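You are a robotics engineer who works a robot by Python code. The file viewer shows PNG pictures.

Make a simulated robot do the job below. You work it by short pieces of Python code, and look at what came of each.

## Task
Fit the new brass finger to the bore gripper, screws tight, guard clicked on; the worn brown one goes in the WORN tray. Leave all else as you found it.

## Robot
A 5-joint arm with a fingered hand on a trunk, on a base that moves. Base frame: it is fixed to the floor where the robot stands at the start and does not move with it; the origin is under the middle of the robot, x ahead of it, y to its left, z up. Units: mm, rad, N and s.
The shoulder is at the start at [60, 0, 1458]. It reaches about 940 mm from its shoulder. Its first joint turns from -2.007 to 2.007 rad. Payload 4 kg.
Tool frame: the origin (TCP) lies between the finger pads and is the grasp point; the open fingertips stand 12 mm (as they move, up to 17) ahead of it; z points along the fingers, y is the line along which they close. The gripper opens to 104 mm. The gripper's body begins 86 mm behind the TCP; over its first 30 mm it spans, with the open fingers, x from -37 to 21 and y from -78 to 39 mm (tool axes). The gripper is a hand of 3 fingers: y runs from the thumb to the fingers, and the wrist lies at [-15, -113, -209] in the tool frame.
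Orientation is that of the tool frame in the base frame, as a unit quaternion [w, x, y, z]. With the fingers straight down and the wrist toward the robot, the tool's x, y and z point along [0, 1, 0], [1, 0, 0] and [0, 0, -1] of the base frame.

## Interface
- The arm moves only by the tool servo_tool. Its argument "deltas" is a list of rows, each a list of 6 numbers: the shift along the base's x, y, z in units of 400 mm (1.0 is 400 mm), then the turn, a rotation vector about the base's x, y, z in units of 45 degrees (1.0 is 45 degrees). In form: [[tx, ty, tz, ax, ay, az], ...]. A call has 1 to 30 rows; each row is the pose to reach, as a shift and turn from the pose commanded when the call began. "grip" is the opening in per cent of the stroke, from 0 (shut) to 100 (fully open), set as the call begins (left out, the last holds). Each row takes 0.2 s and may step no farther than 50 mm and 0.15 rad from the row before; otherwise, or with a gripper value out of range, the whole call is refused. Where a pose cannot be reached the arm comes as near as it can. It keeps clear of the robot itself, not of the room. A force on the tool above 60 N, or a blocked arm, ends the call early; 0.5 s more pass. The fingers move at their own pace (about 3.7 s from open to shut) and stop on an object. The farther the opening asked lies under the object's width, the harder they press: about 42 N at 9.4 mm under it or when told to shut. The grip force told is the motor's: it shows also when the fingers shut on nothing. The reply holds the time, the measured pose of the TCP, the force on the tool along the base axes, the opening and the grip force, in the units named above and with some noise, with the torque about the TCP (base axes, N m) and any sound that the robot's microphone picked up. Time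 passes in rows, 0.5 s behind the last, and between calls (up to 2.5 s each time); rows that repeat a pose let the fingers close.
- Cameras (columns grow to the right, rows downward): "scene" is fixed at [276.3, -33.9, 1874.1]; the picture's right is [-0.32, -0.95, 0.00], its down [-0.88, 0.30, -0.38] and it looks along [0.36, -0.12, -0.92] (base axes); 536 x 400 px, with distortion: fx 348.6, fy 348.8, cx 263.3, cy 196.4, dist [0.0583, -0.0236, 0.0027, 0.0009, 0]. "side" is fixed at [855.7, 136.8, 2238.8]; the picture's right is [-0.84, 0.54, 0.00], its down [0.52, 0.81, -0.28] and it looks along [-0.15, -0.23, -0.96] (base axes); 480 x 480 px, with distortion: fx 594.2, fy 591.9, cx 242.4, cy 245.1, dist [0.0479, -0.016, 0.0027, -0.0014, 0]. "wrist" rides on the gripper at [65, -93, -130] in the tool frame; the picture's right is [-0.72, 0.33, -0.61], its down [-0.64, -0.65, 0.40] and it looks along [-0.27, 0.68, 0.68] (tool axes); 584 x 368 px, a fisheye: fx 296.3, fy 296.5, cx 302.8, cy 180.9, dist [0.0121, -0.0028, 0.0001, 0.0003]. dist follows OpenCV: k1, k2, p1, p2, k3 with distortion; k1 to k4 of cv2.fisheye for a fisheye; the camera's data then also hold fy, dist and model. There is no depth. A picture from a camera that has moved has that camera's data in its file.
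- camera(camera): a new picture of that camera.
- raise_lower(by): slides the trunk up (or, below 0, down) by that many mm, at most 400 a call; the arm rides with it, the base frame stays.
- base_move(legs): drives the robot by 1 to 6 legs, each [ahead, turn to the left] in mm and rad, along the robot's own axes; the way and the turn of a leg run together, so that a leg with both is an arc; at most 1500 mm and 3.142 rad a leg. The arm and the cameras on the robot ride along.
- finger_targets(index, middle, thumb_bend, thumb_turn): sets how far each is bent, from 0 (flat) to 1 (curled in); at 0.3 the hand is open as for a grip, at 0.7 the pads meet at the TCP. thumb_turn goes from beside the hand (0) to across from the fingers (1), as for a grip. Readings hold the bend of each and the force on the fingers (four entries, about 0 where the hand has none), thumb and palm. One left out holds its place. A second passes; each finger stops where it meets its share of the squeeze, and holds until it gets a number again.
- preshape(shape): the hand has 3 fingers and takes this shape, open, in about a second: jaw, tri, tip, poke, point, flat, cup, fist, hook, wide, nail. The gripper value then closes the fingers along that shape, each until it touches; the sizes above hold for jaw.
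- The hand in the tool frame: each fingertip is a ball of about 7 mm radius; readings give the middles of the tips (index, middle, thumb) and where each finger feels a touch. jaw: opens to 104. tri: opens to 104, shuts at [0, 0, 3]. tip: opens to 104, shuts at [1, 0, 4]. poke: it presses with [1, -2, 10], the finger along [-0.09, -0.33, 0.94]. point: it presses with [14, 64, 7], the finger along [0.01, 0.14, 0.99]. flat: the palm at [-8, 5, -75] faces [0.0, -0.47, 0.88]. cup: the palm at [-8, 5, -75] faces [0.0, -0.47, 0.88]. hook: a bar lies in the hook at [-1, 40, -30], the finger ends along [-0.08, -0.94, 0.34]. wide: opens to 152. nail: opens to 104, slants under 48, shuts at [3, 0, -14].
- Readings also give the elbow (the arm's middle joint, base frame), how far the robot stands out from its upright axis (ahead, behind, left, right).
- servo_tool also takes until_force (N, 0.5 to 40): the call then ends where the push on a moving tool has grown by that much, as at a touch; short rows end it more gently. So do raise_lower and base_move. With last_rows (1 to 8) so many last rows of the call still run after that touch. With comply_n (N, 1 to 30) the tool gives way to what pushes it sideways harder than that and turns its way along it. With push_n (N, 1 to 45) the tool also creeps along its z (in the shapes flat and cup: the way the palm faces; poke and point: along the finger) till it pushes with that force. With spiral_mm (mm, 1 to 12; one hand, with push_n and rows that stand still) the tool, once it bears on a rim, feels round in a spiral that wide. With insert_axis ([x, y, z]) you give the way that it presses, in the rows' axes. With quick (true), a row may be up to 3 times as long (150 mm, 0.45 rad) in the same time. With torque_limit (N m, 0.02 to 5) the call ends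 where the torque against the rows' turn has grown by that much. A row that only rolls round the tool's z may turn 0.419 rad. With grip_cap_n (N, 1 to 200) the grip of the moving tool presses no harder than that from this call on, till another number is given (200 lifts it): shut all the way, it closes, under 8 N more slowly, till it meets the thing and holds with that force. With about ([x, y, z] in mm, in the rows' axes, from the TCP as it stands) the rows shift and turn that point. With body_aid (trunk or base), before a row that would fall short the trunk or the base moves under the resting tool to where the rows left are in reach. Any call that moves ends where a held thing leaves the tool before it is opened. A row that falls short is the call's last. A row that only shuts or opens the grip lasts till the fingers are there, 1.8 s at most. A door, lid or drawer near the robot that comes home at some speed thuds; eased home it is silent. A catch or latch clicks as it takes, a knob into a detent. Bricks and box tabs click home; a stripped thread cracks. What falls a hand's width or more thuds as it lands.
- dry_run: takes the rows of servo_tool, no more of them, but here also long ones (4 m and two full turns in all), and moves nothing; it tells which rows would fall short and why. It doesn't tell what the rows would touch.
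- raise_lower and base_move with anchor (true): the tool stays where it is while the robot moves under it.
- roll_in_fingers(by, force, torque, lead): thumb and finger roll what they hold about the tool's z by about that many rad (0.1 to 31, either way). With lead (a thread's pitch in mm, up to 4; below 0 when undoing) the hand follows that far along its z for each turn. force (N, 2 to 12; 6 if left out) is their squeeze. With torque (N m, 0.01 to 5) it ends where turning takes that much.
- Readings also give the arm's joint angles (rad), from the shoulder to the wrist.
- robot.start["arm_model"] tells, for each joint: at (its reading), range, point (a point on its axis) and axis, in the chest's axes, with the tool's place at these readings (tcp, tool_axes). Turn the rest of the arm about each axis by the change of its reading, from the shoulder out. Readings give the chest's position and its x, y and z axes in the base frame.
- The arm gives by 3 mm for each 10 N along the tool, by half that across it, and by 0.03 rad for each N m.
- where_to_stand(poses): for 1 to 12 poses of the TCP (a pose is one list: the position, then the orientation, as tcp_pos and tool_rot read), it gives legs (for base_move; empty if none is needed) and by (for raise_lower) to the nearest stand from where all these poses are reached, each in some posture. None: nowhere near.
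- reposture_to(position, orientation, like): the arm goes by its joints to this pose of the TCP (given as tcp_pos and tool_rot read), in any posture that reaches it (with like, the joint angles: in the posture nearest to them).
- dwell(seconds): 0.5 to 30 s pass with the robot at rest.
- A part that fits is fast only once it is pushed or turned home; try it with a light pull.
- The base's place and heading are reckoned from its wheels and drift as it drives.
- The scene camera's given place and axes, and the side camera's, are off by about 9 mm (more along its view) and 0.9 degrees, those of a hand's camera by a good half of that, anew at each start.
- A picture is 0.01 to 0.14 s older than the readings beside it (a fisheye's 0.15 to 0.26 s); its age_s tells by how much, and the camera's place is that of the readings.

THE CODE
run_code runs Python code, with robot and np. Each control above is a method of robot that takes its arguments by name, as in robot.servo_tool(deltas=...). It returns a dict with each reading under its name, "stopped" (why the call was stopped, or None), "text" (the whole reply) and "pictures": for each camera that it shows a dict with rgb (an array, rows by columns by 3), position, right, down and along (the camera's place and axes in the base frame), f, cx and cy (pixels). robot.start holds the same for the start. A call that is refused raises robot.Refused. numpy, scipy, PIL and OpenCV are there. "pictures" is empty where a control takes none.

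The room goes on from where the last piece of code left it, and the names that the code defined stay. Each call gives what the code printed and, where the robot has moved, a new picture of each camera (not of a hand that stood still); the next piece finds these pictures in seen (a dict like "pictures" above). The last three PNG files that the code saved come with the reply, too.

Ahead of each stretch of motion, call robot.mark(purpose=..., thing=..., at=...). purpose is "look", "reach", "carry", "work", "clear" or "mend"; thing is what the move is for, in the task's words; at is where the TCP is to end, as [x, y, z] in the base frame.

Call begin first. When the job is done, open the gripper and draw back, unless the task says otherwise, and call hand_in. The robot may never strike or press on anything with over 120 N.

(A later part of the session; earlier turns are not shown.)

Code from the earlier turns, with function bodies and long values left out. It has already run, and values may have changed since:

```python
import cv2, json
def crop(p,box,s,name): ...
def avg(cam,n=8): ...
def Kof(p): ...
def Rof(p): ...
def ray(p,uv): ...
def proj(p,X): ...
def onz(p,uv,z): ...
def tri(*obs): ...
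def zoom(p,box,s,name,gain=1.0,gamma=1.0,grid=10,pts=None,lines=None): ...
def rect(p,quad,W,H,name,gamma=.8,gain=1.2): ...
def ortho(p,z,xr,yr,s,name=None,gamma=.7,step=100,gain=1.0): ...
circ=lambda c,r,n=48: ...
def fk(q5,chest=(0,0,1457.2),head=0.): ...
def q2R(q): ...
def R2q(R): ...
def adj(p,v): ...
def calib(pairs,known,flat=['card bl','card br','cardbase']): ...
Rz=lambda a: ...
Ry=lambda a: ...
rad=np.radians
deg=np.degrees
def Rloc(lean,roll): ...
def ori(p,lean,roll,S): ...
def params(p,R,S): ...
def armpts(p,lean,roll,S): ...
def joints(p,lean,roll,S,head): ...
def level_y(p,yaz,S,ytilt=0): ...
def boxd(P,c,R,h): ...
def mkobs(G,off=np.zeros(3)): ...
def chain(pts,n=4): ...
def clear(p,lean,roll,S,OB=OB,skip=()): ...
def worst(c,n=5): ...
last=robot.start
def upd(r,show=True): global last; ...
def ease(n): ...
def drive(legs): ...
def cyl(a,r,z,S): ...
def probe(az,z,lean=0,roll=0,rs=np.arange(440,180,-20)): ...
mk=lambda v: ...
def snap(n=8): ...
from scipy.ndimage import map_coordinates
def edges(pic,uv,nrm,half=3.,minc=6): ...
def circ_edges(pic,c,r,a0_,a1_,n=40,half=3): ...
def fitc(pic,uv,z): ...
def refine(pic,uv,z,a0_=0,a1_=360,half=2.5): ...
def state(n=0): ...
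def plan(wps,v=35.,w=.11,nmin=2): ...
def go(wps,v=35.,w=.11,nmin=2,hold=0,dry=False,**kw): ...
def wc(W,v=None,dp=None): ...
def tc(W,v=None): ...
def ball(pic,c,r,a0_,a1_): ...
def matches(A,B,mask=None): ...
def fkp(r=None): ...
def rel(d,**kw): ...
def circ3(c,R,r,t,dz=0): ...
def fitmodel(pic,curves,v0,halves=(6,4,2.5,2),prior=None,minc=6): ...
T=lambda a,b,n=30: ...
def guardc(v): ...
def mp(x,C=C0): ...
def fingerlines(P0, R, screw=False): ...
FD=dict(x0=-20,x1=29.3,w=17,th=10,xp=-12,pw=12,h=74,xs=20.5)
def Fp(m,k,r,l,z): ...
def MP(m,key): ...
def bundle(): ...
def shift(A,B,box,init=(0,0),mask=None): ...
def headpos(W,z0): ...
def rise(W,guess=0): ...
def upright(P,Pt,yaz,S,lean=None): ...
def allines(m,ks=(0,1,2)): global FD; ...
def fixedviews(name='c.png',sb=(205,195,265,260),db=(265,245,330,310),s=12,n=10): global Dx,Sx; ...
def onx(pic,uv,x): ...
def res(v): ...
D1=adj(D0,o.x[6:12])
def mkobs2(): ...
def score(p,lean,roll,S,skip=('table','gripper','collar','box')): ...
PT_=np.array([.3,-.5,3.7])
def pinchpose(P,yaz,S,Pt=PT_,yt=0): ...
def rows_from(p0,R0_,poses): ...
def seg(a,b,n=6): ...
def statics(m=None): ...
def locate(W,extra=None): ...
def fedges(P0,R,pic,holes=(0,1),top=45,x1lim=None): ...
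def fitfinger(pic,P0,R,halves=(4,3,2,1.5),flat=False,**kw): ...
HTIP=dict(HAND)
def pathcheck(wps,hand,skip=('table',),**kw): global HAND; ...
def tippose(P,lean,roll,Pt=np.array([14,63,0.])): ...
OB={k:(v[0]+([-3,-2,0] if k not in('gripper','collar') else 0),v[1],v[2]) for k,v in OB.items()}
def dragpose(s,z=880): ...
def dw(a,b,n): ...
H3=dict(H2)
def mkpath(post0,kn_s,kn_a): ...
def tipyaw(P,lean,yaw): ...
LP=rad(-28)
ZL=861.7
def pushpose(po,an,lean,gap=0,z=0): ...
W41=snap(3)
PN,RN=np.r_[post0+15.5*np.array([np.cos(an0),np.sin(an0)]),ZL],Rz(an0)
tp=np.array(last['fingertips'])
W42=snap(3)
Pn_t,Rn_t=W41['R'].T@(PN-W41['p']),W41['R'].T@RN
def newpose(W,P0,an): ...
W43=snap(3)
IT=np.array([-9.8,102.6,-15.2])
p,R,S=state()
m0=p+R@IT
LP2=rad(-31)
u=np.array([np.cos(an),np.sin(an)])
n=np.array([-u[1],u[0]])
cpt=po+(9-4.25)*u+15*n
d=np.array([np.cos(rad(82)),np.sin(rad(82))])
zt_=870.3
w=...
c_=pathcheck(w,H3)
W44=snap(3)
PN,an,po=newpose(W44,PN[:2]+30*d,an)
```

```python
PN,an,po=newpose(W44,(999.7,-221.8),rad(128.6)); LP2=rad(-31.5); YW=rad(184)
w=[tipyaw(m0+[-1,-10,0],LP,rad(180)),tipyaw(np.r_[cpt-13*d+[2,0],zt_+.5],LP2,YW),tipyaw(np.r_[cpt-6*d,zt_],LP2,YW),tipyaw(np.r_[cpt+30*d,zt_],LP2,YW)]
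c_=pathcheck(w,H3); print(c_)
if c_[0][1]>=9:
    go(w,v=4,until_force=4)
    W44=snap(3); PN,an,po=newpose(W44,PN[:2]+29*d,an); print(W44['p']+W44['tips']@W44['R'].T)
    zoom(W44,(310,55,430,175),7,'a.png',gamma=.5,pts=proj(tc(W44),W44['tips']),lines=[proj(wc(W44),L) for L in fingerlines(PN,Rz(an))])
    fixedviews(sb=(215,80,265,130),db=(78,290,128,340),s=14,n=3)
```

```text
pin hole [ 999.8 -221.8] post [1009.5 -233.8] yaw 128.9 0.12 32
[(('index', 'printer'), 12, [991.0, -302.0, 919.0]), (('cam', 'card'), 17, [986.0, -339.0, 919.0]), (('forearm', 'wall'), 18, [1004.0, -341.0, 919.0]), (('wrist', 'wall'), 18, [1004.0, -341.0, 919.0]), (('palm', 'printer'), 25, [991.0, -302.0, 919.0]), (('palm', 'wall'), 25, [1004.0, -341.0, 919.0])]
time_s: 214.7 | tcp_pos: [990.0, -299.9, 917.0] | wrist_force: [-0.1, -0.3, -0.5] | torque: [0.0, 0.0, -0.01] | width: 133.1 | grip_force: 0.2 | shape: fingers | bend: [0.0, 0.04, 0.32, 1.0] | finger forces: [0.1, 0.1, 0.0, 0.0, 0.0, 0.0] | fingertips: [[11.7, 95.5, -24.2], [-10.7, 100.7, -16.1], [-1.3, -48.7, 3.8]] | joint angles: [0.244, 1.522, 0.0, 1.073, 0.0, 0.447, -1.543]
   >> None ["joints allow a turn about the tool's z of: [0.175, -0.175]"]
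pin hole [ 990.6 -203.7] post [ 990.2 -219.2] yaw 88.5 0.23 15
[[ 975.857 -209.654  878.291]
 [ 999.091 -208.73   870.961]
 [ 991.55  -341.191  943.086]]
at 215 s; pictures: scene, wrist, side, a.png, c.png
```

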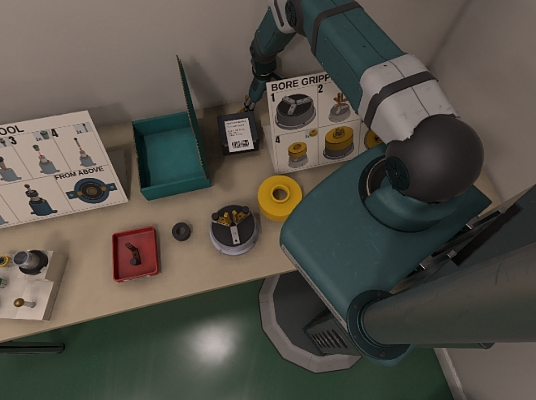

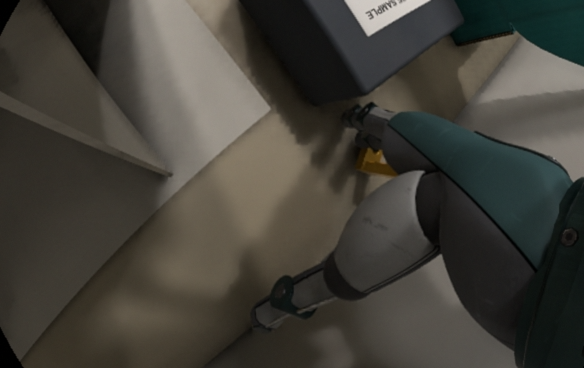

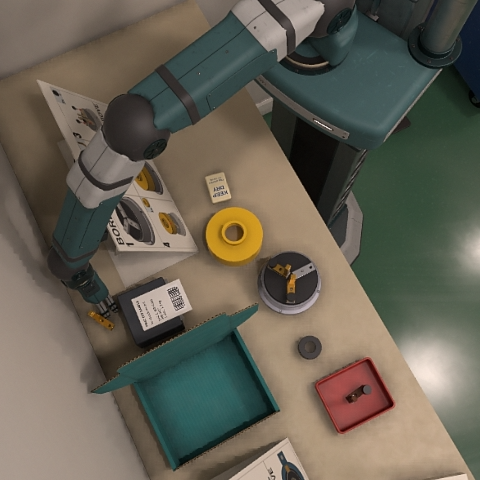

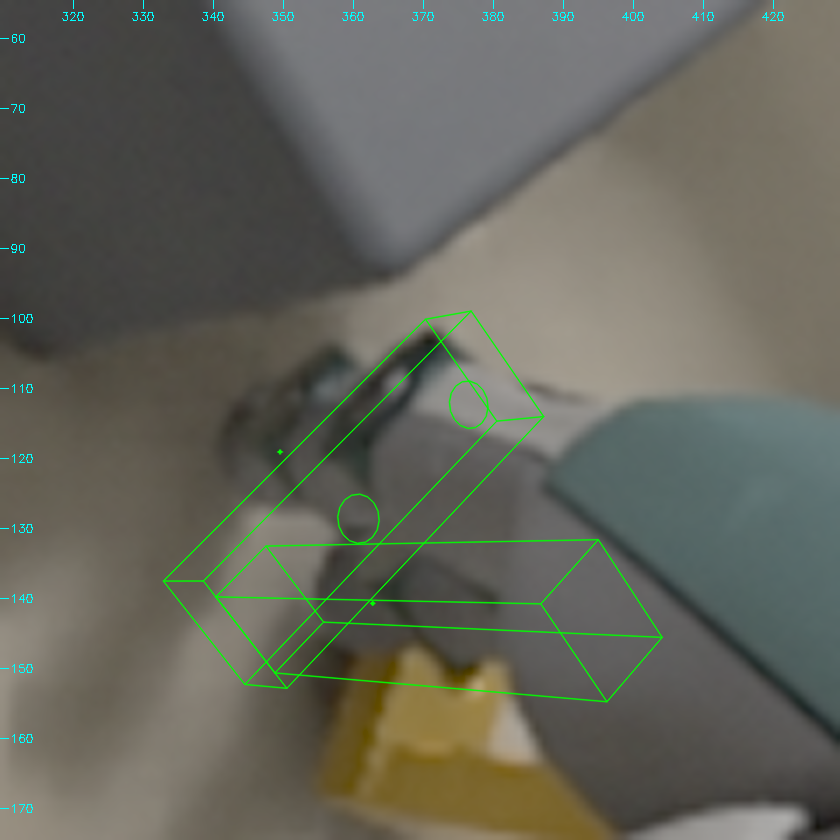

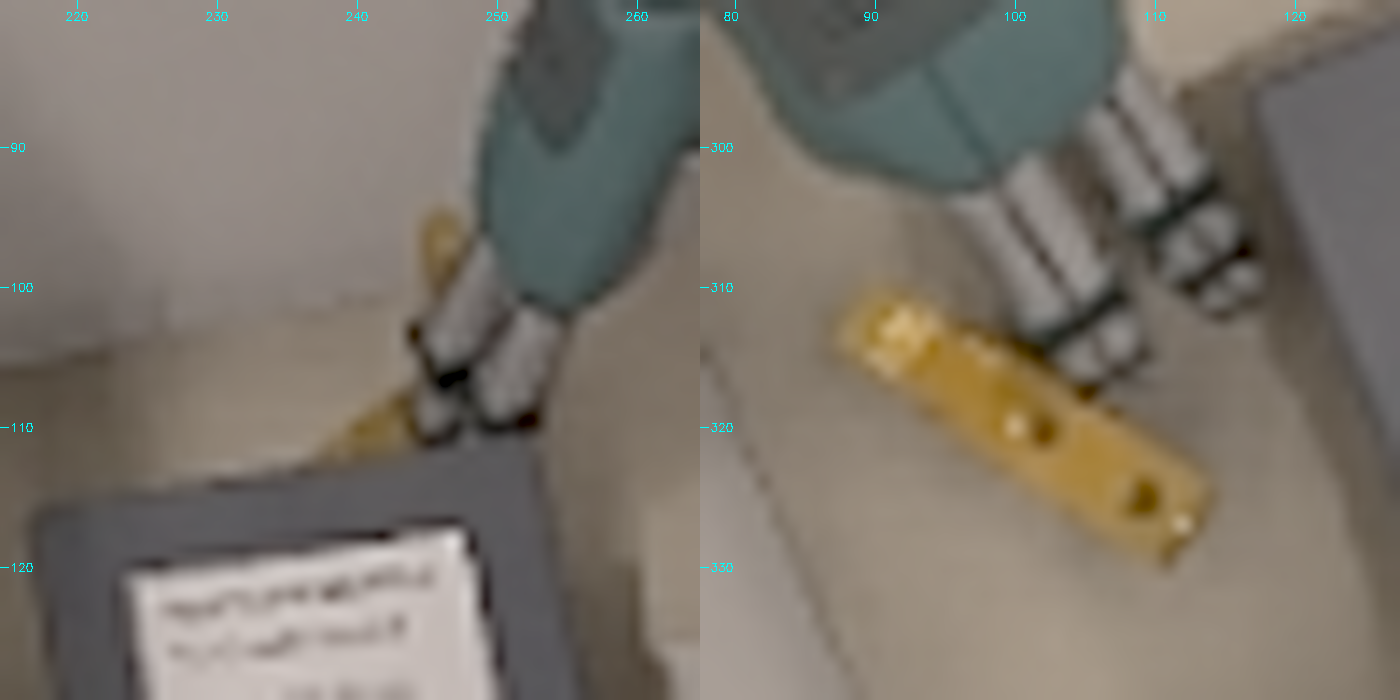

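```python
ref=onz(D1,[(103.3,310.7),(112,313.5)],ZL+9.5); offD=np.array([[999.8,-221.8],[986.7,-205.6]])-ref[:,:2]; print(offD); offD=offD.mean(0)
now=onz(D1,[(101.8,320),(109,325)],ZL+9.5)[:,:2]+offD; an=np.arctan2(*(now[1]-now[0])[::-1]); po=now[0]-15.5*np.array([np.cos(an),np.sin(an)]); print(now,deg(an),po)
e=onz(wc(W44),[(355,168),(361.3,149)],ZL); print('corner',e,deg(np.arctan2(*(e[1]-e[0])[1::-1])))
def sim(po,an,path,mu,c,kx,kh):
    x=np.array(po)+10.5*np.array([np.cos(an),np.sin(an)]); path=np.array(path,float)
    pts=np.vstack([np.linspace(path[i],path[i+1],int(np.linalg.norm(path[i+1]-path[i])/.4)+2) for i in range(len(path)-1)])
    for a,b in zip(pts[:-1],pts[1:]):
        for o,r,box in (((0,0),7,(-14.8,33.6,8)),((kx,kh),9,(-14.8,-6.3,5.65)),((kx*.4,-1),8.5,(-14.8,-6.3,5.65)),((-22.7,0),7,(-14.8,-6.3,5.65))):
            cs,sn=np.cos(an),np.sin(an); R=np.array([[cs,-sn],[sn,cs]]); q=R.T@(b+o-x); k=np.array([min(max(q[0],box[0]),box[1]),min(max(q[1],-box[2]),box[2])]); dd=np.hypot(*(k-q))
            if dd>=r or dd<1e-6: continue
            nn=(k-q)/dd; tt=np.array([-nn[1],nn[0]]); j=np.array([-k[1],k[0]]); A=np.eye(2)+np.outer(j,j)/c**2
            f=np.linalg.solve(A,nn*(r-dd)+tt*(tt@(R.T@(b-a))))
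            if abs(f@tt)>mu*(f@nn): f=nn+np.sign(f@tt)*mu*tt; f=f*(r-dd)/(nn@A@f)
            x=x+R@f; an+=j@f/c**2
    return np.r_[x-10.5*np.array([np.cos(an),np.sin(an)]),deg(an)]
cases=[((1011.7,-299.5),92,[(1022.7,-315.4),(1021.6,-305.5),(1021.5,-285.5)],-6,(1011.4,-274.4,102.1)),((1011.4,-274.4),102.1,[(1021,-286.5),(1024,-287.5),(1024.3,-280.5),(1022.1,-243.3)],-6,(1009.4,-233.9,128.7)),
       ((1009.4,-233.9),128.7,[(994,-245.5),(999,-209)],-3,(*po,deg(an)))]
fits=[]
for mu in (.1,.2,.3,.45,.6):
    for c_ in (15,19,24):
        for kh in (-3,-1.5):
            rs=[sim(a,rad(b),pt,mu,c_,kx,kh)-np.array(t) for a,b,pt,kx,t in cases]; fits.append((float(sum(np.sum((r/[1,1,2])**2) for r in rs)),mu,c_,kh,np.round(rs,1).tolist()))
fits.sort(); [print(f) for f in fits[:5]]
for x0_ in (1016,1018,1020,1022):
    for x1_ in (1010,1014,1018,1022):
        print(x0_,x1_,[sim(po,an,[(x0_,-236),(x1_,-150)],f[1],f[2],-6,f[3]).round().tolist() for f in fits[:3]])
```

```text
[[-2.18  -1.776]
 [-1.388 -1.895]]
[[1013.2   -204.564]
 [1004.641 -185.672]] 114.37084543513471 [1019.596 -218.683]
corner [[1014.675 -225.316  861.7  ]
 [1007.378 -210.17   861.7  ]] 115.72322319528405
(15.04085147688614, 0.3, 19, -1.5, [[-1.2, -0.2, 1.6], [-1.3, -0.2, 4.6], [1.0, 1.1, 3.8]])
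(15.552020545768364, 0.2, 19, -1.5, [[-1.2, -0.2, 1.6], [-1.3, -0.2, 4.2], [1.9, -0.8, 3.4]])
(23.96947316858556, 0.1, 19, -1.5, [[-0.9, -0.1, 1.4], [-1.3, -0.2, 3.9], [2.8, -2.6, 3.2]])
(27.54929588072839, 0.3, 24, -1.5, [[-1.0, -0.0, -1.8], [-1.0, -0.1, -4.7], [1.7, 2.0, 7.0]])
(27.666814519296352, 0.2, 24, -1.5, [[-1.0, -0.0, -1.8], [-1.0, -0.1, -4.9], [2.7, 0.1, 6.7]])
1016 1010 [[1017.0, -140.0, 69.0], [1014.0, -139.0, 81.0], [1016.0, -139.0, 83.0]]
1016 1014 [[1018.0, -137.0, 99.0], [1017.0, -137.0, 105.0], [1018.0, -137.0, 103.0]]
1016 1018 [[1019.0, -136.0, 123.0], [1018.0, -136.0, 125.0], [1019.0, -136.0, 123.0]]
1016 1022 [[1019.0, -135.0, 140.0], [1019.0, -135.0, 142.0], [1019.0, -135.0, 142.0]]
1018 1010 [[1013.0, -137.0, 101.0], [1013.0, -137.0, 102.0], [1015.0, -138.0, 95.0]]
1018 1014 [[1015.0, -136.0, 120.0], [1015.0, -136.0, 120.0], [1016.0, -136.0, 114.0]]
1018 1018 [[1016.0, -135.0, 136.0], [1016.0, -135.0, 136.0], [1016.0, -135.0, 134.0]]
1018 1022 [[1017.0, -136.0, 151.0], [1017.0, -136.0, 152.0], [1017.0, -136.0, 152.0]]
1020 1010 [[1012.0, -138.0, 92.0], [1012.0, -138.0, 92.0], [1012.0, -138.0, 92.0]]
1020 1014 [[1014.0, -136.0, 114.0], [1014.0, -136.0, 114.0], [1014.0, -136.0, 114.0]]
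1020 1018 [[1016.0, -136.0, 135.0], [1016.0, -136.0, 135.0], [1016.0, -136.0, 135.0]]
1020 1022 [[1017.0, -136.0, 153.0], [1017.0, -136.0, 153.0], [1017.0, -136.0, 153.0]]
1022 1010 [[1009.0, -138.0, 83.0], [1010.0, -138.0, 83.0], [1011.0, -137.0, 103.0]]
1022 1014 [[1013.0, -137.0, 101.0], [1013.0, -137.0, 101.0], [1013.0, -136.0, 124.0]]
1022 1018 [[1015.0, -136.0, 120.0], [1015.0, -136.0, 120.0], [1016.0, -135.0, 136.0]]
1022 1022 [[1017.0, -135.0, 139.0], [1017.0, -135.0, 139.0], [1018.0, -135.0, 146.0]]
at 215 s; pictures: none, as the robot has not moved
```

```python
p,R,S=state(); m0=p+R@IT; Y1=rad(179); zt_=871.
w=[tipyaw(m0+[-1,-16,0],LP2,YW),tipyaw((1002,-237,zt_),LP2,YW),tipyaw((1016,-240,zt_),LP,Y1),tipyaw((1019,-236,zt_),LP,Y1),tipyaw((1018,-193,zt_),LP,Y1)]
c_=pathcheck(w+[tipyaw((1017,-150,zt_),LP,Y1)],H3); print(c_)
def sidepose(po,an):
    global Dx
    Dx=avg('side',3); c=dict(D1); c['flt']=Dx['flt']; im=Dx['flt']; yel=np.clip(((im[...,0]-im[...,2])/(im[...,0]+im[...,2]+20)-.2)/.25,0,1)
    u0=proj(c,np.r_[po,ZL]).astype(int); x0,y0=u0[0]-25,u0[1]-22; Y=yel[y0:y0+50,x0:x0+60]
    def mask(v):
        m=np.zeros((400,480),np.uint8); Ls=fingerlines(np.r_[v[:2]-offD+15.5*np.array([np.cos(rad(v[2])),np.sin(rad(v[2]))]),ZL],Rz(rad(v[2])))
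        for k in (0,6): cv2.fillConvexPoly(m,cv2.convexHull(((proj(c,np.vstack(Ls[k:k+2]))-[x0,y0]+.5)*8).astype(np.int32)),255)
        return cv2.GaussianBlur(cv2.resize(m,(60,50),interpolation=cv2.INTER_AREA)/255.,(0,0),.7)
    from scipy.optimize import minimize
    o=min((minimize(lambda v:((mask(v)-Y)**2).sum(),s,method='Nelder-Mead',options=dict(initial_simplex=np.vstack([s,s+np.diag([4,4,8.])]))) for s in [np.r_[po,deg(an)+k] for k in(-15,0,15)]),key=lambda o:o.fun)
    print('side pose',o.x.round(1),round(o.fun,1)); return o.x[:2],rad(o.x[2])
sidepose(po,an)
if c_[0][1]>=9:
    go(w,v=5,until_force=4)
    g=sim(po,an,[(1019,-236),(1018,-193)],.25,21,-6,-1.5); print('predicted',g); po,an=sidepose(g[:2],rad(g[2]))
    W45=snap(3); PN,an,po=newpose(W45,po+15.5*np.array([np.cos(an),np.sin(an)]),an); m0=W45['p']+W45['R']@IT; print(m0)
    zoom(W45,(310,55,430,175),7,'a.png',gamma=.5,pts=proj(tc(W45),W45['tips']),lines=[proj(wc(W45),L) for L in fingerlines(PN,Rz(an))])
    for dx in range(-10,11,2): print(dx,sim(po,an,[m0[:2]-[0,2],(m0[0]+dx,-150)],.25,21,-6,-1.5).round())
```

```text
[(('index', 'printer'), 11, [990.0, -306.0, 917.0]), (('cam', 'card'), 18, [999.0, -242.0, 916.0]), (('forearm', 'wall'), 18, [994.0, -329.0, 919.0]), (('wrist', 'wall'), 22, [994.0, -329.0, 919.0]), (('palm', 'printer'), 23, [999.0, -242.0, 916.0]), (('palm', 'wall'), 30, [1000.0, -322.0, 917.0])]
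side pose [1019.8 -218.6  114.3] 9.6
time_s: 218.8 | tcp_pos: [999.5, -286.9, 917.3] | wrist_force: [0.2, -0.2, -0.1] | torque: [0.0, -0.02, 0.01] | width: 133.1 | grip_force: 0.0 | shape: fingers | bend: [0.0, 0.03, 0.32, 1.0] | finger forces: [0.0, 0.4, 0.1, 0.1, 0.1, 0.1] | fingertips: [[11.7, 95.5, -24.2], [-11.0, 101.4, -15.6], [-1.3, -48.7, 3.8]] | joint angles: [0.223, 1.524, 0.0, 1.072, 0.0, 0.387, -1.436]
   >> None ['touch: [-, [-10.9, 109.5, -17.3], -]', "joints allow a turn about the tool's z of: [0.0, -0.349]"]
predicted [1018.336 -179.082  117.503]
side pose [1022.2 -177.6  123.8] 10.7
pin hole [1013.9 -167.3] post [1022.9 -179.9] yaw 125.6 0.09 32
[1018.17  -195.103  871.709]
-10 [1034. -159.  127.]
-8 [1034. -156.  129.]
-6 [1034. -152.  133.]
-4 [1023. -138.  136.]
-2 [1020. -134.  134.]
0 [1021. -134.  138.]
2 [1022. -134.  143.]
4 [1023. -134.  147.]
6 [1025. -134.  151.]
8 [1026. -134.  155.]
10 [1027. -134.  159.]
at 219 s; pictures: scene, wrist, side, a.png
```

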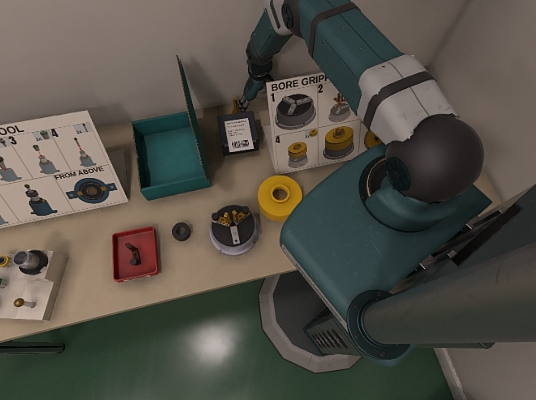

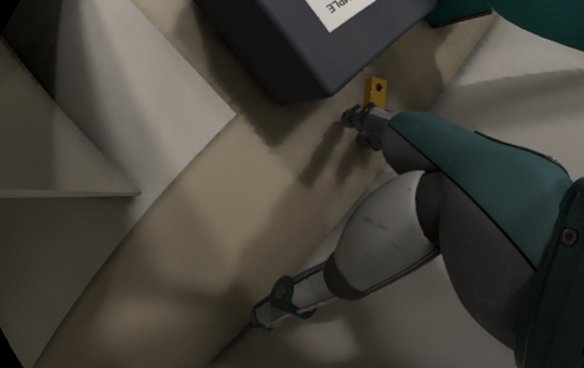

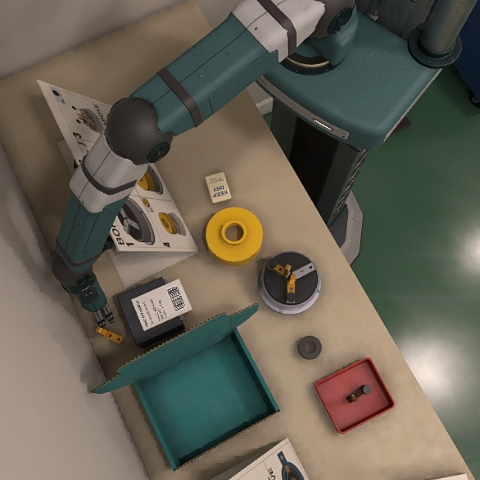

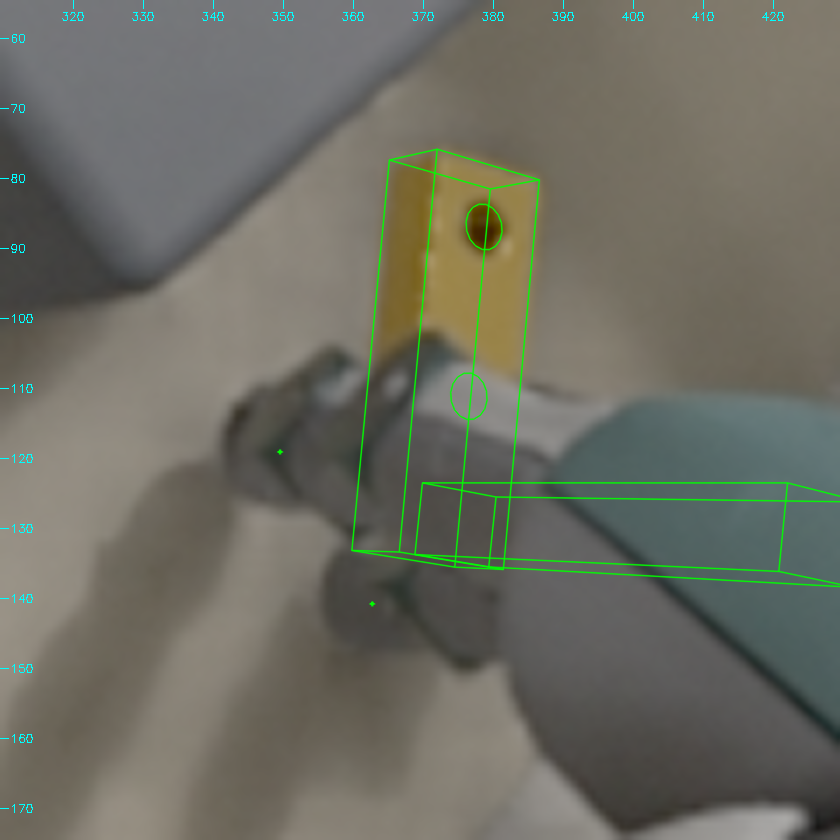

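```python
for e in (-1,0,1): print(sim(po,an,[m0[:2]+[e,-1],m0[:2]+[e+1.8,-.5],m0[:2]+[e-2.5,38]],.25,21,-6,-1.5).round())
w=[tipyaw(m0+[1.8,-.5,0],LP,Y1),tipyaw(m0+[-2.5,38,0],LP,Y1)]
go(w,v=3.5,until_force=4)
po,an=sidepose(np.array([1019,-141.]),rad(133))
W46=snap(3); PN,an,po=newpose(W46,po+15.5*np.array([np.cos(an),np.sin(an)]),an); m0=W46['p']+W46['R']@IT; print(m0)
zoom(W46,(310,55,430,175),7,'a.png',gamma=.5,pts=proj(tc(W46),W46['tips']),lines=[proj(wc(W46),L) for L in fingerlines(PN,Rz(an))])
HAND=HTIP; S=state()[2]; t=pinchpose(np.r_[po,ZL+56],an-np.pi/2,S); print('pick',t,worst(score(*t,S,skip=('table','newpost'))[1],5))
```

```text
[1018. -142.  127.]
[1018. -142.  127.]
[1019. -142.  127.]
time_s: 221.9 | tcp_pos: [998.3, -247.9, 917.3] | wrist_force: [-0.9, -0.3, 0.3] | torque: [0.0, -0.04, -0.02] | width: 133.0 | grip_force: 0.3 | shape: fingers | bend: [0.0, 0.03, 0.32, 1.0] | finger forces: [0.0, 0.4, 0.1, 0.0, 0.1, 0.1] | fingertips: [[11.7, 95.5, -24.2], [-11.1, 102.0, -15.3], [-1.3, -48.7, 3.8]] | joint angles: [0.161, 1.536, 0.0, 1.042, 0.0, 0.405, -1.375]
   >> None ["joints allow a turn about the tool's z of: [0.0, 0.0]"]
side pose [1027.6 -144.3  148. ] 17.1
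pin hole [1014.6 -138.5] post [1027.2 -147.5] yaw 144.3 0.24 25
[1016.875 -155.7    872.49 ]
pick (array([1026.042, -146.041,  920.929]), np.float64(0.2032430025352926), np.float64(-0.8456178739673695)) [(('forearm', 'card'), 15), (('thumb', 'printer'), 16), (('index', 'wall'), 19), (('middle', 'wall'), 21), (('wrist', 'card'), 25)]
at 222 s; pictures: scene, wrist, side, a.png
```

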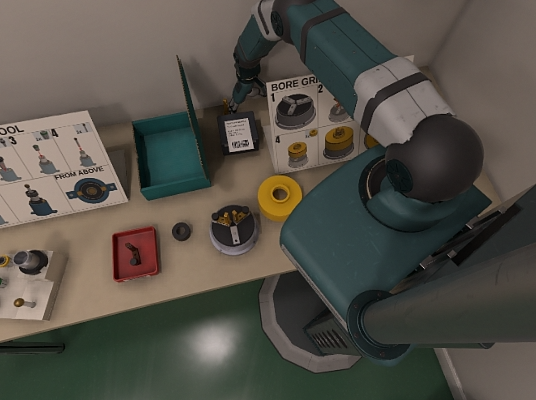

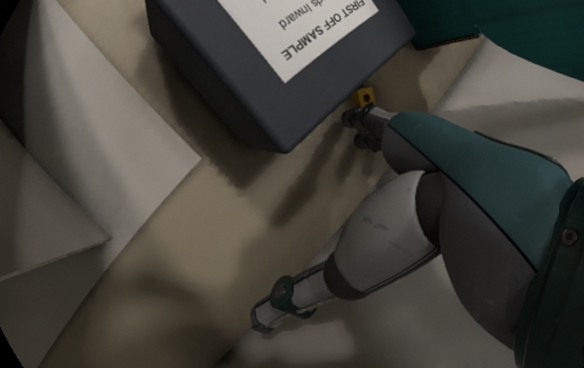

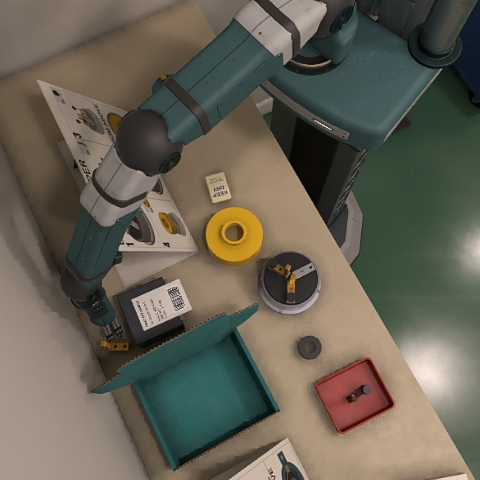

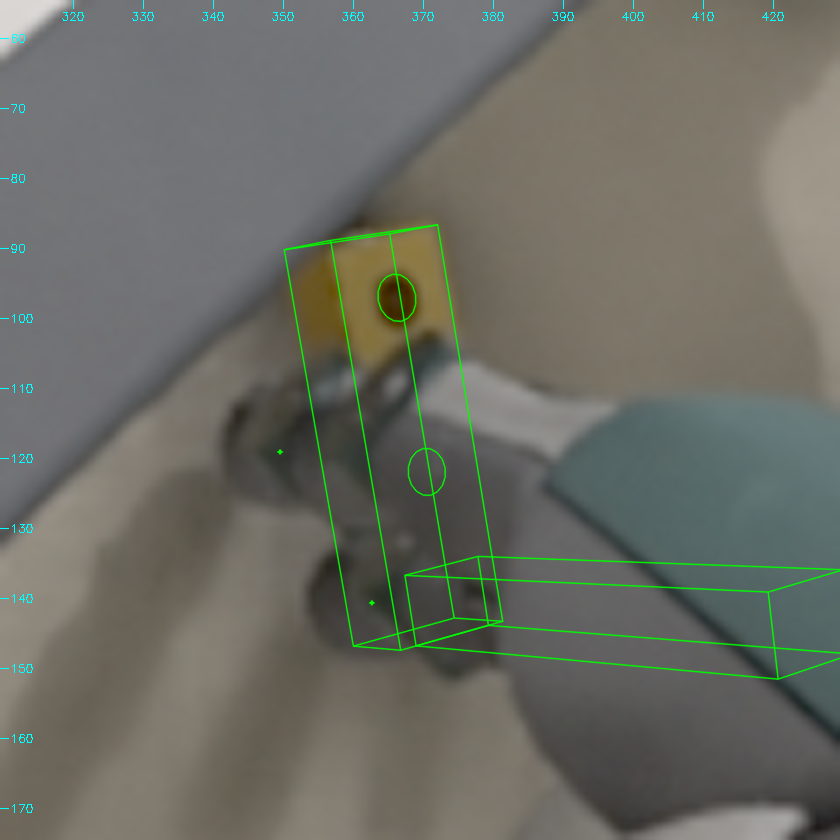

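```python
po=np.array([1027.3,-146.8]); an=rad(145); OB['newpost']=(np.r_[po,896.],Rz(an),np.array([4.3,5.7,33.7]))
p,R,S=state(); l,ro,_=params(p,R,S)
tP=pinchpose(np.r_[po,ZL+55],an-np.pi/2,S)
w1=[(p+[-1,-12,8],l,ro),(p+[-6,-14,50],l,ro),(p+[-16,10,82],l-.02,ro+.15)]
w2=[((992,-175,1000),-.3,-1.05),((1012,-148,985),.1,-.9),(tP[0]+[-2,0,30],tP[1],tP[2])]
HOPEN=dict(HTIP); HOPEN['index']=chain([[10,25,-78,9],[6,52,-38,9],[2,58,-13,8],[0,57,2,7]]); HOPEN['thumb']=chain([[10,-45,-95,16],[4,-52,-55,14],[0,-58,-20,9],[0,-59,2,8]])
c1_=pathcheck(w1,H3); c2_=pathcheck(w1+w2,HTIP); print(c1_); print(c2_); HAND=HOPEN; print([worst(score(*t,S)[1],2) for t in w1[-1:]+w2])
```

```text
[(('cam', 'card'), -9, [991.0, -259.0, 971.0]), (('middle', 'newpost'), 5, [998.0, -253.0, 921.0]), (('index', 'printer'), 19, [998.0, -253.0, 921.0]), (('index', 'newpost'), 21, [998.0, -253.0, 921.0]), (('palm', 'printer'), 28, [998.0, -253.0, 921.0]), (('forearm', 'wall'), 29, [997.0, -260.0, 926.0])]
[(('cam', 'card'), -11, [993.0, -262.0, 965.0]), (('index', 'newpost'), 14, [1024.0, -145.0, 950.0]), (('thumb', 'newpost'), 15, [1024.0, -145.0, 950.0]), (('forearm', 'card'), 19, [1024.0, -145.0, 950.0]), (('index', 'wall'), 21, [1024.0, -145.0, 950.0]), (('index', 'printer'), 23, [998.0, -252.0, 920.0])]
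[[(('cam', 'card'), 21), (('forearm', 'wall'), 37)], [(('index', 'newpost'), 41), (('index', 'wall'), 45)], [(('index', 'wall'), 16), (('middle', 'wall'), 34)], [(('index', 'wall'), 2), (('forearm', 'card'), 19)]]
at 222 s; pictures: none, as the robot has not moved
```

```python
w1=[tipyaw(m0+[-4,-8,8],rad(-29),rad(173)),tipyaw(m0+[-6,-12,40],rad(-30),rad(158)),tipyaw(m0+[-6,-6,85],rad(-30),rad(150)),tipyaw(m0+[0,25,110],rad(-24),rad(150))]
w2=[((990,-160,1000),-.12,-.8),((1012,-146,982),.13,-.83),(tP[0]+[-2,0,30],tP[1],tP[2])]
c1_=pathcheck(w1,H3); c2_=pathcheck(w1+w2,HTIP); print(w1[-1]); print(c1_); print(c2_); HAND=HOPEN; c3=[worst(score(*t,S)[1],2) for t in w1[-1:]+w2]; print(c3)
if min(x[1] for x in c1_+c2_ if x[0][1]!='newpost')>=12 and c3[0][0][1]>12:
    robot.mark(purpose='reach',thing='new brass finger',at=[float(x) for x in tP[0]])
    go(w1,v=12,w=.07)
    upd(robot.preshape(shape='tip'))
    go(w2,v=8,w=.04,grip=22,hold=1)
    W47=snap(3); PN,an,po=newpose(W47,po+15.5*np.array([np.cos(an),np.sin(an)]),an)
    zoom(W47,(140,140,360,340),5,'a.png',gamma=.5,pts=proj(tc(W47),W47['tips']),lines=[proj(wc(W47),L) for L in fingerlines(PN,Rz(an))])
    fixedviews(sb=(190,50,290,150),db=(70,250,170,350),s=7,n=1)
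```

```text
(array([ 954.682, -207.586, 1015.268]), np.float64(-0.4188790204786391), np.float64(-0.8225550409916274))
[(('cam', 'card'), -8, [973.0, -252.0, 941.0]), (('middle', 'newpost'), 2, [996.0, -249.0, 919.0]), (('index', 'printer'), 15, [984.0, -254.0, 926.0]), (('index', 'newpost'), 21, [996.0, -249.0, 919.0]), (('palm', 'printer'), 25, [996.0, -249.0, 919.0]), (('forearm', 'wall'), 31, [996.0, -249.0, 919.0])]
[(('cam', 'card'), -8, [973.0, -252.0, 941.0]), (('index', 'printer'), 13, [965.0, -250.0, 951.0]), (('index', 'newpost'), 14, [1024.0, -145.0, 950.0]), (('thumb', 'newpost'), 15, [1024.0, -145.0, 950.0]), (('forearm', 'card'), 19, [1024.0, -145.0, 950.0]), (('index', 'wall'), 21, [1024.0, -145.0, 950.0])]
[[(('thumb', 'card'), 44), (('index', 'printer'), 48)], [(('index', 'wall'), 35), (('middle', 'wall'), 45)], [(('index', 'wall'), 14), (('middle', 'wall'), 33)], [(('index', 'wall'), 2), (('forearm', 'card'), 19)]]
at 222 s; pictures: none, as the robot has not moved
```

```python
HAND=H3; print('cam now',p+R@[69,-102,-139],worst(score(p,l,ro,S)[1],4))
for dz,dy in ((8,-6),(25,-7),(45,-7),(68,-6),(85,10)):
    print(dz,[(le,yw,round(min(v for k,v in score(*tipyaw(m0+[-2,dy,dz],rad(le),rad(yw)),S)[1].items() if k[1]!='newpost'))) for le in(-28,-31,-34) for yw in (170,180,190)])
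```

```text
cam now [ 903.501 -249.119 1076.98 ] [(('middle', 'newpost'), 1), (('cam', 'card'), 17), (('index', 'printer'), 18), (('index', 'newpost'), 20)]
8 [(-28, 170, 1), (-28, 180, 13), (-28, 190, 20), (-31, 170, 7), (-31, 180, 16), (-31, 190, 7), (-34, 170, 11), (-34, 180, 2), (-34, 190, -8)]
25 [(-28, 170, -8), (-28, 180, 4), (-28, 190, 18), (-31, 170, -2), (-31, 180, 10), (-31, 190, 7), (-34, 170, 5), (-34, 180, 2), (-34, 190, -8)]
45 [(-28, 170, -15), (-28, 180, -5), (-28, 190, 12), (-31, 170, -9), (-31, 180, 5), (-31, 190, 7), (-34, 170, 4), (-34, 180, 2), (-34, 190, -8)]
68 [(-28, 170, 1), (-28, 180, 7), (-28, 190, 20), (-31, 170, 10), (-31, 180, 16), (-31, 190, 7), (-34, 170, 11), (-34, 180, 2), (-34, 190, -8)]
85 [(-28, 170, 22), (-28, 180, 22), (-28, 190, 22), (-31, 170, 27), (-31, 180, 17), (-31, 190, 8), (-34, 170, 12), (-34, 180, 3), (-34, 190, -7)]
at 222 s; pictures: none, as the robot has not moved
```

```python
print(PT_, IT, m0, po, an, ZL)
W=snap(3); zoom(W,(0,0,584,368),2,'a.png',gamma=.7,grid=50)
Sx=avg('scene',3); zoom(Sx,(0,0,536,400),2,'b.png',gamma=.7,grid=50)
Dx=avg('side',3); zoom(Dx,(0,0,480,480),2,'c.png',gamma=.7,grid=50)
```

```text
[ 0.3 -0.5  3.7] [ -9.8 102.6 -15.2] [1016.875 -155.7    872.49 ] [1027.3 -146.8] 2.530727415391778 861.7
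at 222 s; pictures: a.png, b.png, c.png
```

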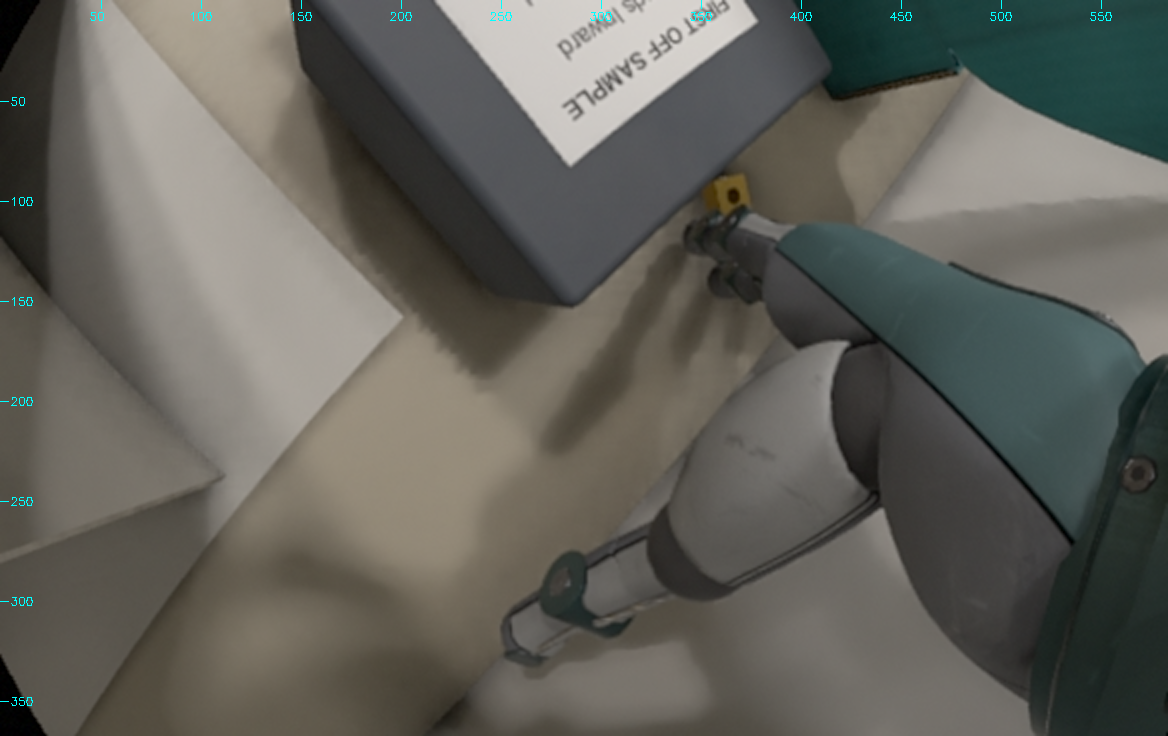

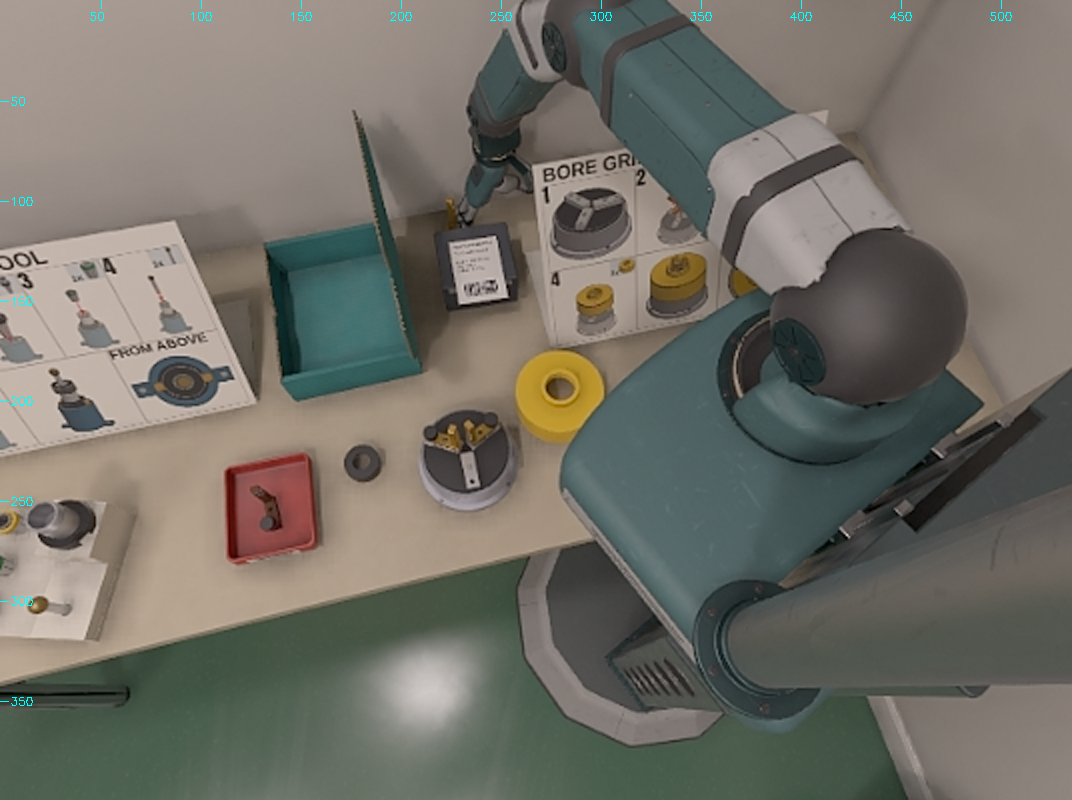

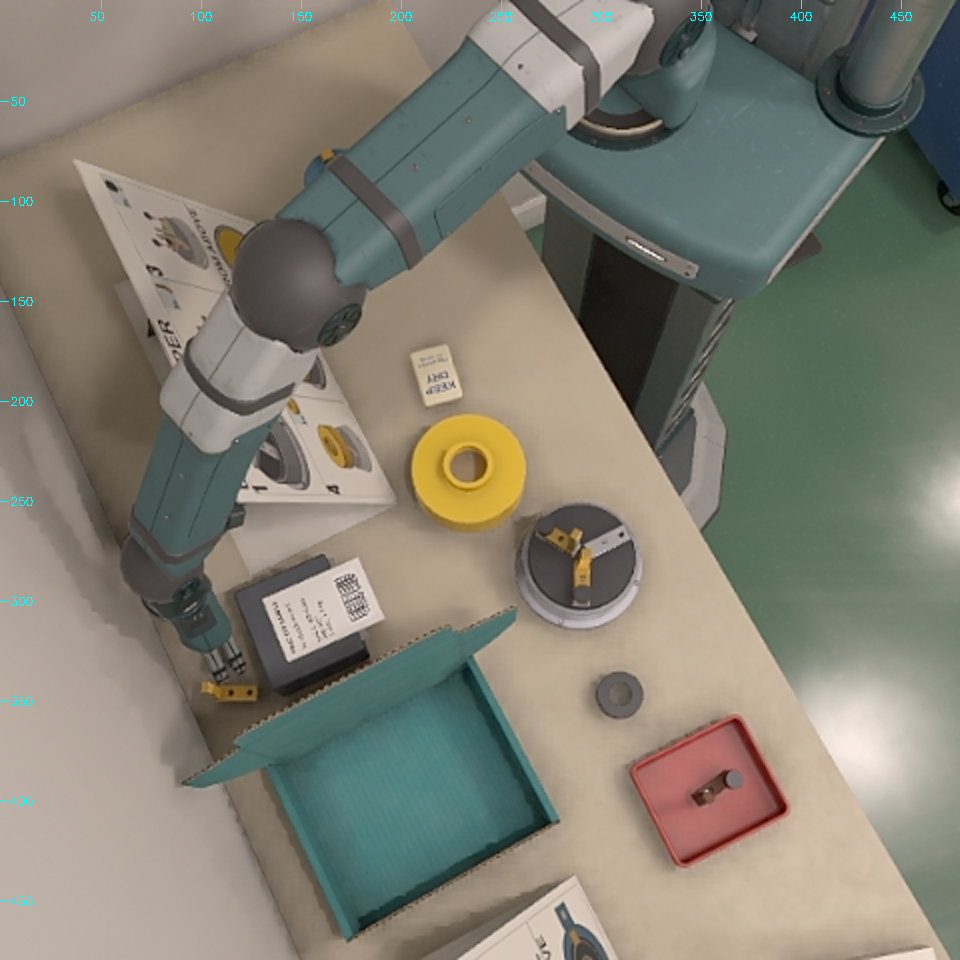

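```python
S=state()[2]
w1=[tipyaw(m0+[-1,-5,2],rad(-28),rad(184)),tipyaw(m0+[-2,-6,8],rad(-28),rad(188)),tipyaw(m0+[-2,-7,38],rad(-28),rad(189)),tipyaw(m0+[-2,-6,68],rad(-28),rad(189)),tipyaw(m0+[-1,10,87],rad(-28),rad(180)),tipyaw(m0+[0,25,110],rad(-24),rad(150))]
print([(p.round(),round(l,2),round(r,2)) for p,l,r in w1])
print(pathcheck(w1,H3))
HAND=H3; _,_,poses,Q=plan(w1,v=10,w=.04)
for f in Q:
    c=clear(f[:3],f[3],f[4],S,OB,('table',))[0]; print(f[:3].round(),f[3:].round(2),worst(c,3))
go(w1,dry=True)
```

```text
[(array([1005., -254.,  921.]), np.float64(-0.49), np.float64(-1.47)), (array([1010., -255.,  928.]), np.float64(-0.49), np.float64(-1.54)), (array([1012., -255.,  958.]), np.float64(-0.49), np.float64(-1.56)), (array([1012., -254.,  988.]), np.float64(-0.49), np.float64(-1.56)), (array([ 999., -238., 1004.]), np.float64(-0.49), np.float64(-1.38)), (array([ 955., -208., 1015.]), np.float64(-0.42), np.float64(-0.82))]
[(('middle', 'newpost'), 2, [1000.0, -249.0, 918.0]), (('cam', 'card'), 10, [1012.0, -255.0, 968.0]), (('index', 'printer'), 18, [1000.0, -249.0, 918.0]), (('index', 'newpost'), 20, [1000.0, -249.0, 918.0]), (('forearm', 'wall'), 22, [1012.0, -255.0, 968.0]), (('wrist', 'wall'), 22, [1012.0, -255.0, 968.0])]
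[1000. -249.  918.] [-0.49 -1.4 ] [(('middle', 'newpost'), 2), (('index', 'printer'), 18), (('cam', 'card'), 18)]
[1002. -251.  919.] [-0.49 -1.43] [(('middle', 'newpost'), 3), (('index', 'printer'), 19), (('cam', 'card'), 20)]
[1004. -253.  920.] [-0.49 -1.46] [(('middle', 'newpost'), 5), (('index', 'printer'), 19), (('cam', 'card'), 21)]
[1007. -254.  923.] [-0.49 -1.49] [(('middle', 'newpost'), 6), (('index', 'printer'), 19), (('cam', 'card'), 23)]
[1010. -254.  927.] [-0.49 -1.53] [(('middle', 'newpost'), 6), (('index', 'printer'), 20), (('forearm', 'wall'), 23)]
[1011. -255.  935.] [-0.49 -1.55] [(('middle', 'newpost'), 7), (('cam', 'card'), 20), (('index', 'printer'), 20)]
[1011. -255.  945.] [-0.49 -1.55] [(('middle', 'newpost'), 7), (('cam', 'card'), 15), (('index', 'printer'), 21)]
[1012. -255.  956.] [-0.49 -1.56] [(('middle', 'newpost'), 7), (('cam', 'card'), 11), (('forearm', 'wall'), 22)]
[1012. -255.  968.] [-0.49 -1.56] [(('middle', 'newpost'), 7), (('cam', 'card'), 10), (('forearm', 'wall'), 22)]
[1012. -255.  980.] [-0.49 -1.56] [(('middle', 'newpost'), 7), (('cam', 'card'), 13), (('forearm', 'wall'), 22)]
[1011. -253.  989.] [-0.49 -1.54] [(('middle', 'newpost'), 11), (('cam', 'card'), 18), (('forearm', 'wall'), 23)]
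[1007. -248.  995.] [-0.49 -1.48] [(('middle', 'newpost'), 13), (('cam', 'card'), 19), (('forearm', 'wall'), 25)]
[1002. -243. 1000.] [-0.49 -1.43] [(('middle', 'newpost'), 18), (('cam', 'card'), 21), (('forearm', 'wall'), 28)]
[ 998. -238. 1004.] [-0.49 -1.37] [(('middle', 'newpost'), 24), (('cam', 'card'), 24), (('forearm', 'wall'), 31)]
[ 994. -235. 1005.] [-0.48 -1.32] [(('cam', 'card'), 24), (('middle', 'newpost'), 26), (('forearm', 'wall'), 35)]
[ 990. -232. 1007.] [-0.47 -1.26] [(('cam', 'card'), 26), (('middle', 'newpost'), 28), (('wrist', 'wall'), 39)]
[ 986. -229. 1008.] [-0.47 -1.21] [(('cam', 'card'), 29), (('middle', 'newpost'), 30), (('middle', 'wall'), 40)]
[ 982. -226. 1009.] [-0.46 -1.16] [(('cam', 'card'), 32), (('middle', 'newpost'), 33), (('middle', 'wall'), 40)]
[ 978. -224. 1010.] [-0.46 -1.11] [(('middle', 'newpost'), 35), (('cam', 'card'), 37), (('middle', 'wall'), 40)]
[ 974. -221. 1010.] [-0.45 -1.07] [(('middle', 'newpost'), 37), (('middle', 'wall'), 40), (('cam', 'card'), 41)]
[ 971. -219. 1011.] [-0.44 -1.02] [(('middle', 'newpost'), 39), (('middle', 'wall'), 40), (('cam', 'card'), 46)]
[ 967. -216. 1012.] [-0.44 -0.98] [(('middle', 'wall'), 40), (('middle', 'newpost'), 41), (('index', 'printer'), 49)]
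[ 964. -214. 1013.] [-0.43 -0.94] [(('middle', 'wall'), 40), (('middle', 'newpost'), 42), (('index', 'printer'), 50)]
[ 961. -212. 1014.] [-0.43 -0.91] [(('middle', 'wall'), 40), (('middle', 'newpost'), 44), (('thumb', 'card'), 50)]
[ 959. -210. 1014.] [-0.43 -0.87] [(('middle', 'wall'), 40), (('middle', 'newpost'), 45), (('thumb', 'card'), 49)]
[ 957. -209. 1015.] [-0.42 -0.85] [(('middle', 'wall'), 40), (('middle', 'newpost'), 46), (('thumb', 'card'), 48)]
[ 955. -208. 1015.] [-0.42 -0.82] [(('middle', 'wall'), 41), (('thumb', 'card'), 47), (('middle', 'newpost'), 48)]
DRY 10 every row is in reach
at 222 s; pictures: scene, wrist, side
```

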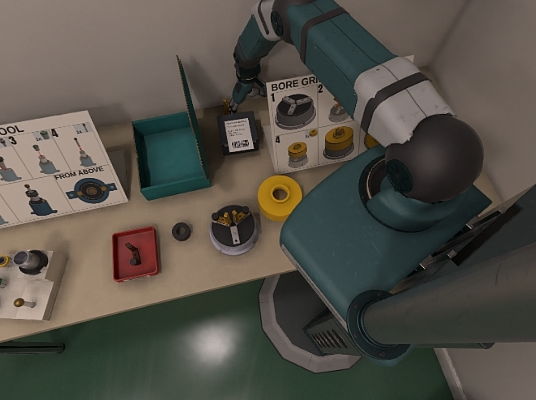

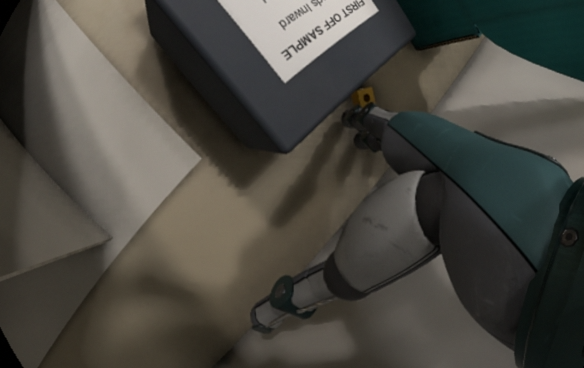

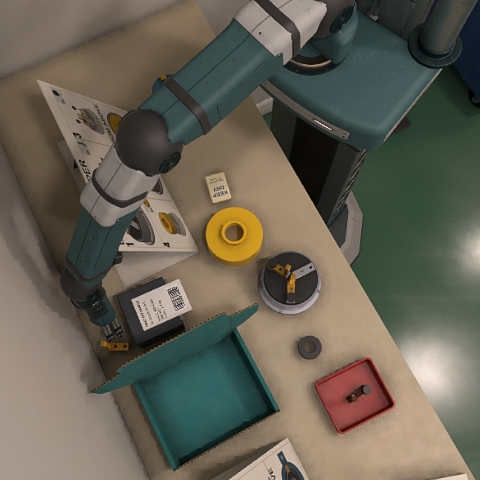

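```python
w1=[tipyaw(m0+[-1,-5,2],rad(-28),rad(184)),tipyaw(m0+[-2,-6,8],rad(-28),rad(188)),tipyaw(m0+[-2,-7,38],rad(-28),rad(191.5)),tipyaw(m0+[-2,-6,68],rad(-28),rad(190.5)),tipyaw(m0+[-1,10,87],rad(-28),rad(180)),tipyaw(m0+[0,25,110],rad(-24),rad(150))]
pc=pathcheck(w1,H3); print(pc)
robot.mark(purpose='clear',thing='new brass finger',at=[float(x) for x in w1[-1][0]])
r=go(w1,v=12,w=.07)
W=snap(2); zoom(W,(0,0,584,368),2,'a.png',gamma=.7,grid=50)
```

```text
[(('middle', 'newpost'), 2, [1000.0, -249.0, 918.0]), (('cam', 'card'), 14, [1015.0, -255.0, 966.0]), (('index', 'printer'), 18, [1000.0, -249.0, 918.0]), (('forearm', 'wall'), 20, [1015.0, -255.0, 966.0]), (('index', 'newpost'), 20, [1000.0, -249.0, 918.0]), (('wrist', 'wall'), 20, [1015.0, -255.0, 966.0])]
time_s: 226.1 | tcp_pos: [955.1, -207.8, 1014.4] | wrist_force: [-0.8, 0.2, 0.7] | torque: [-0.03, 0.0, 0.02] | width: 133.0 | grip_force: 0.0 | shape: fingers | bend: [0.0, 0.03, 0.32, 1.0] | finger forces: [0.0, 0.0, 0.1, 0.1, 0.1, 0.1] | fingertips: [[11.7, 95.5, -24.2], [-10.9, 104.0, -15.7], [-1.3, -48.7, 3.8]] | joint angles: [0.103, 1.183, 0.0, 1.487, 0.0, 0.246, -0.822]
   >> None ["joints allow a turn about the tool's z of: [0.0, 0.0]"]
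at 226 s; pictures: scene, wrist, side, a.png
```

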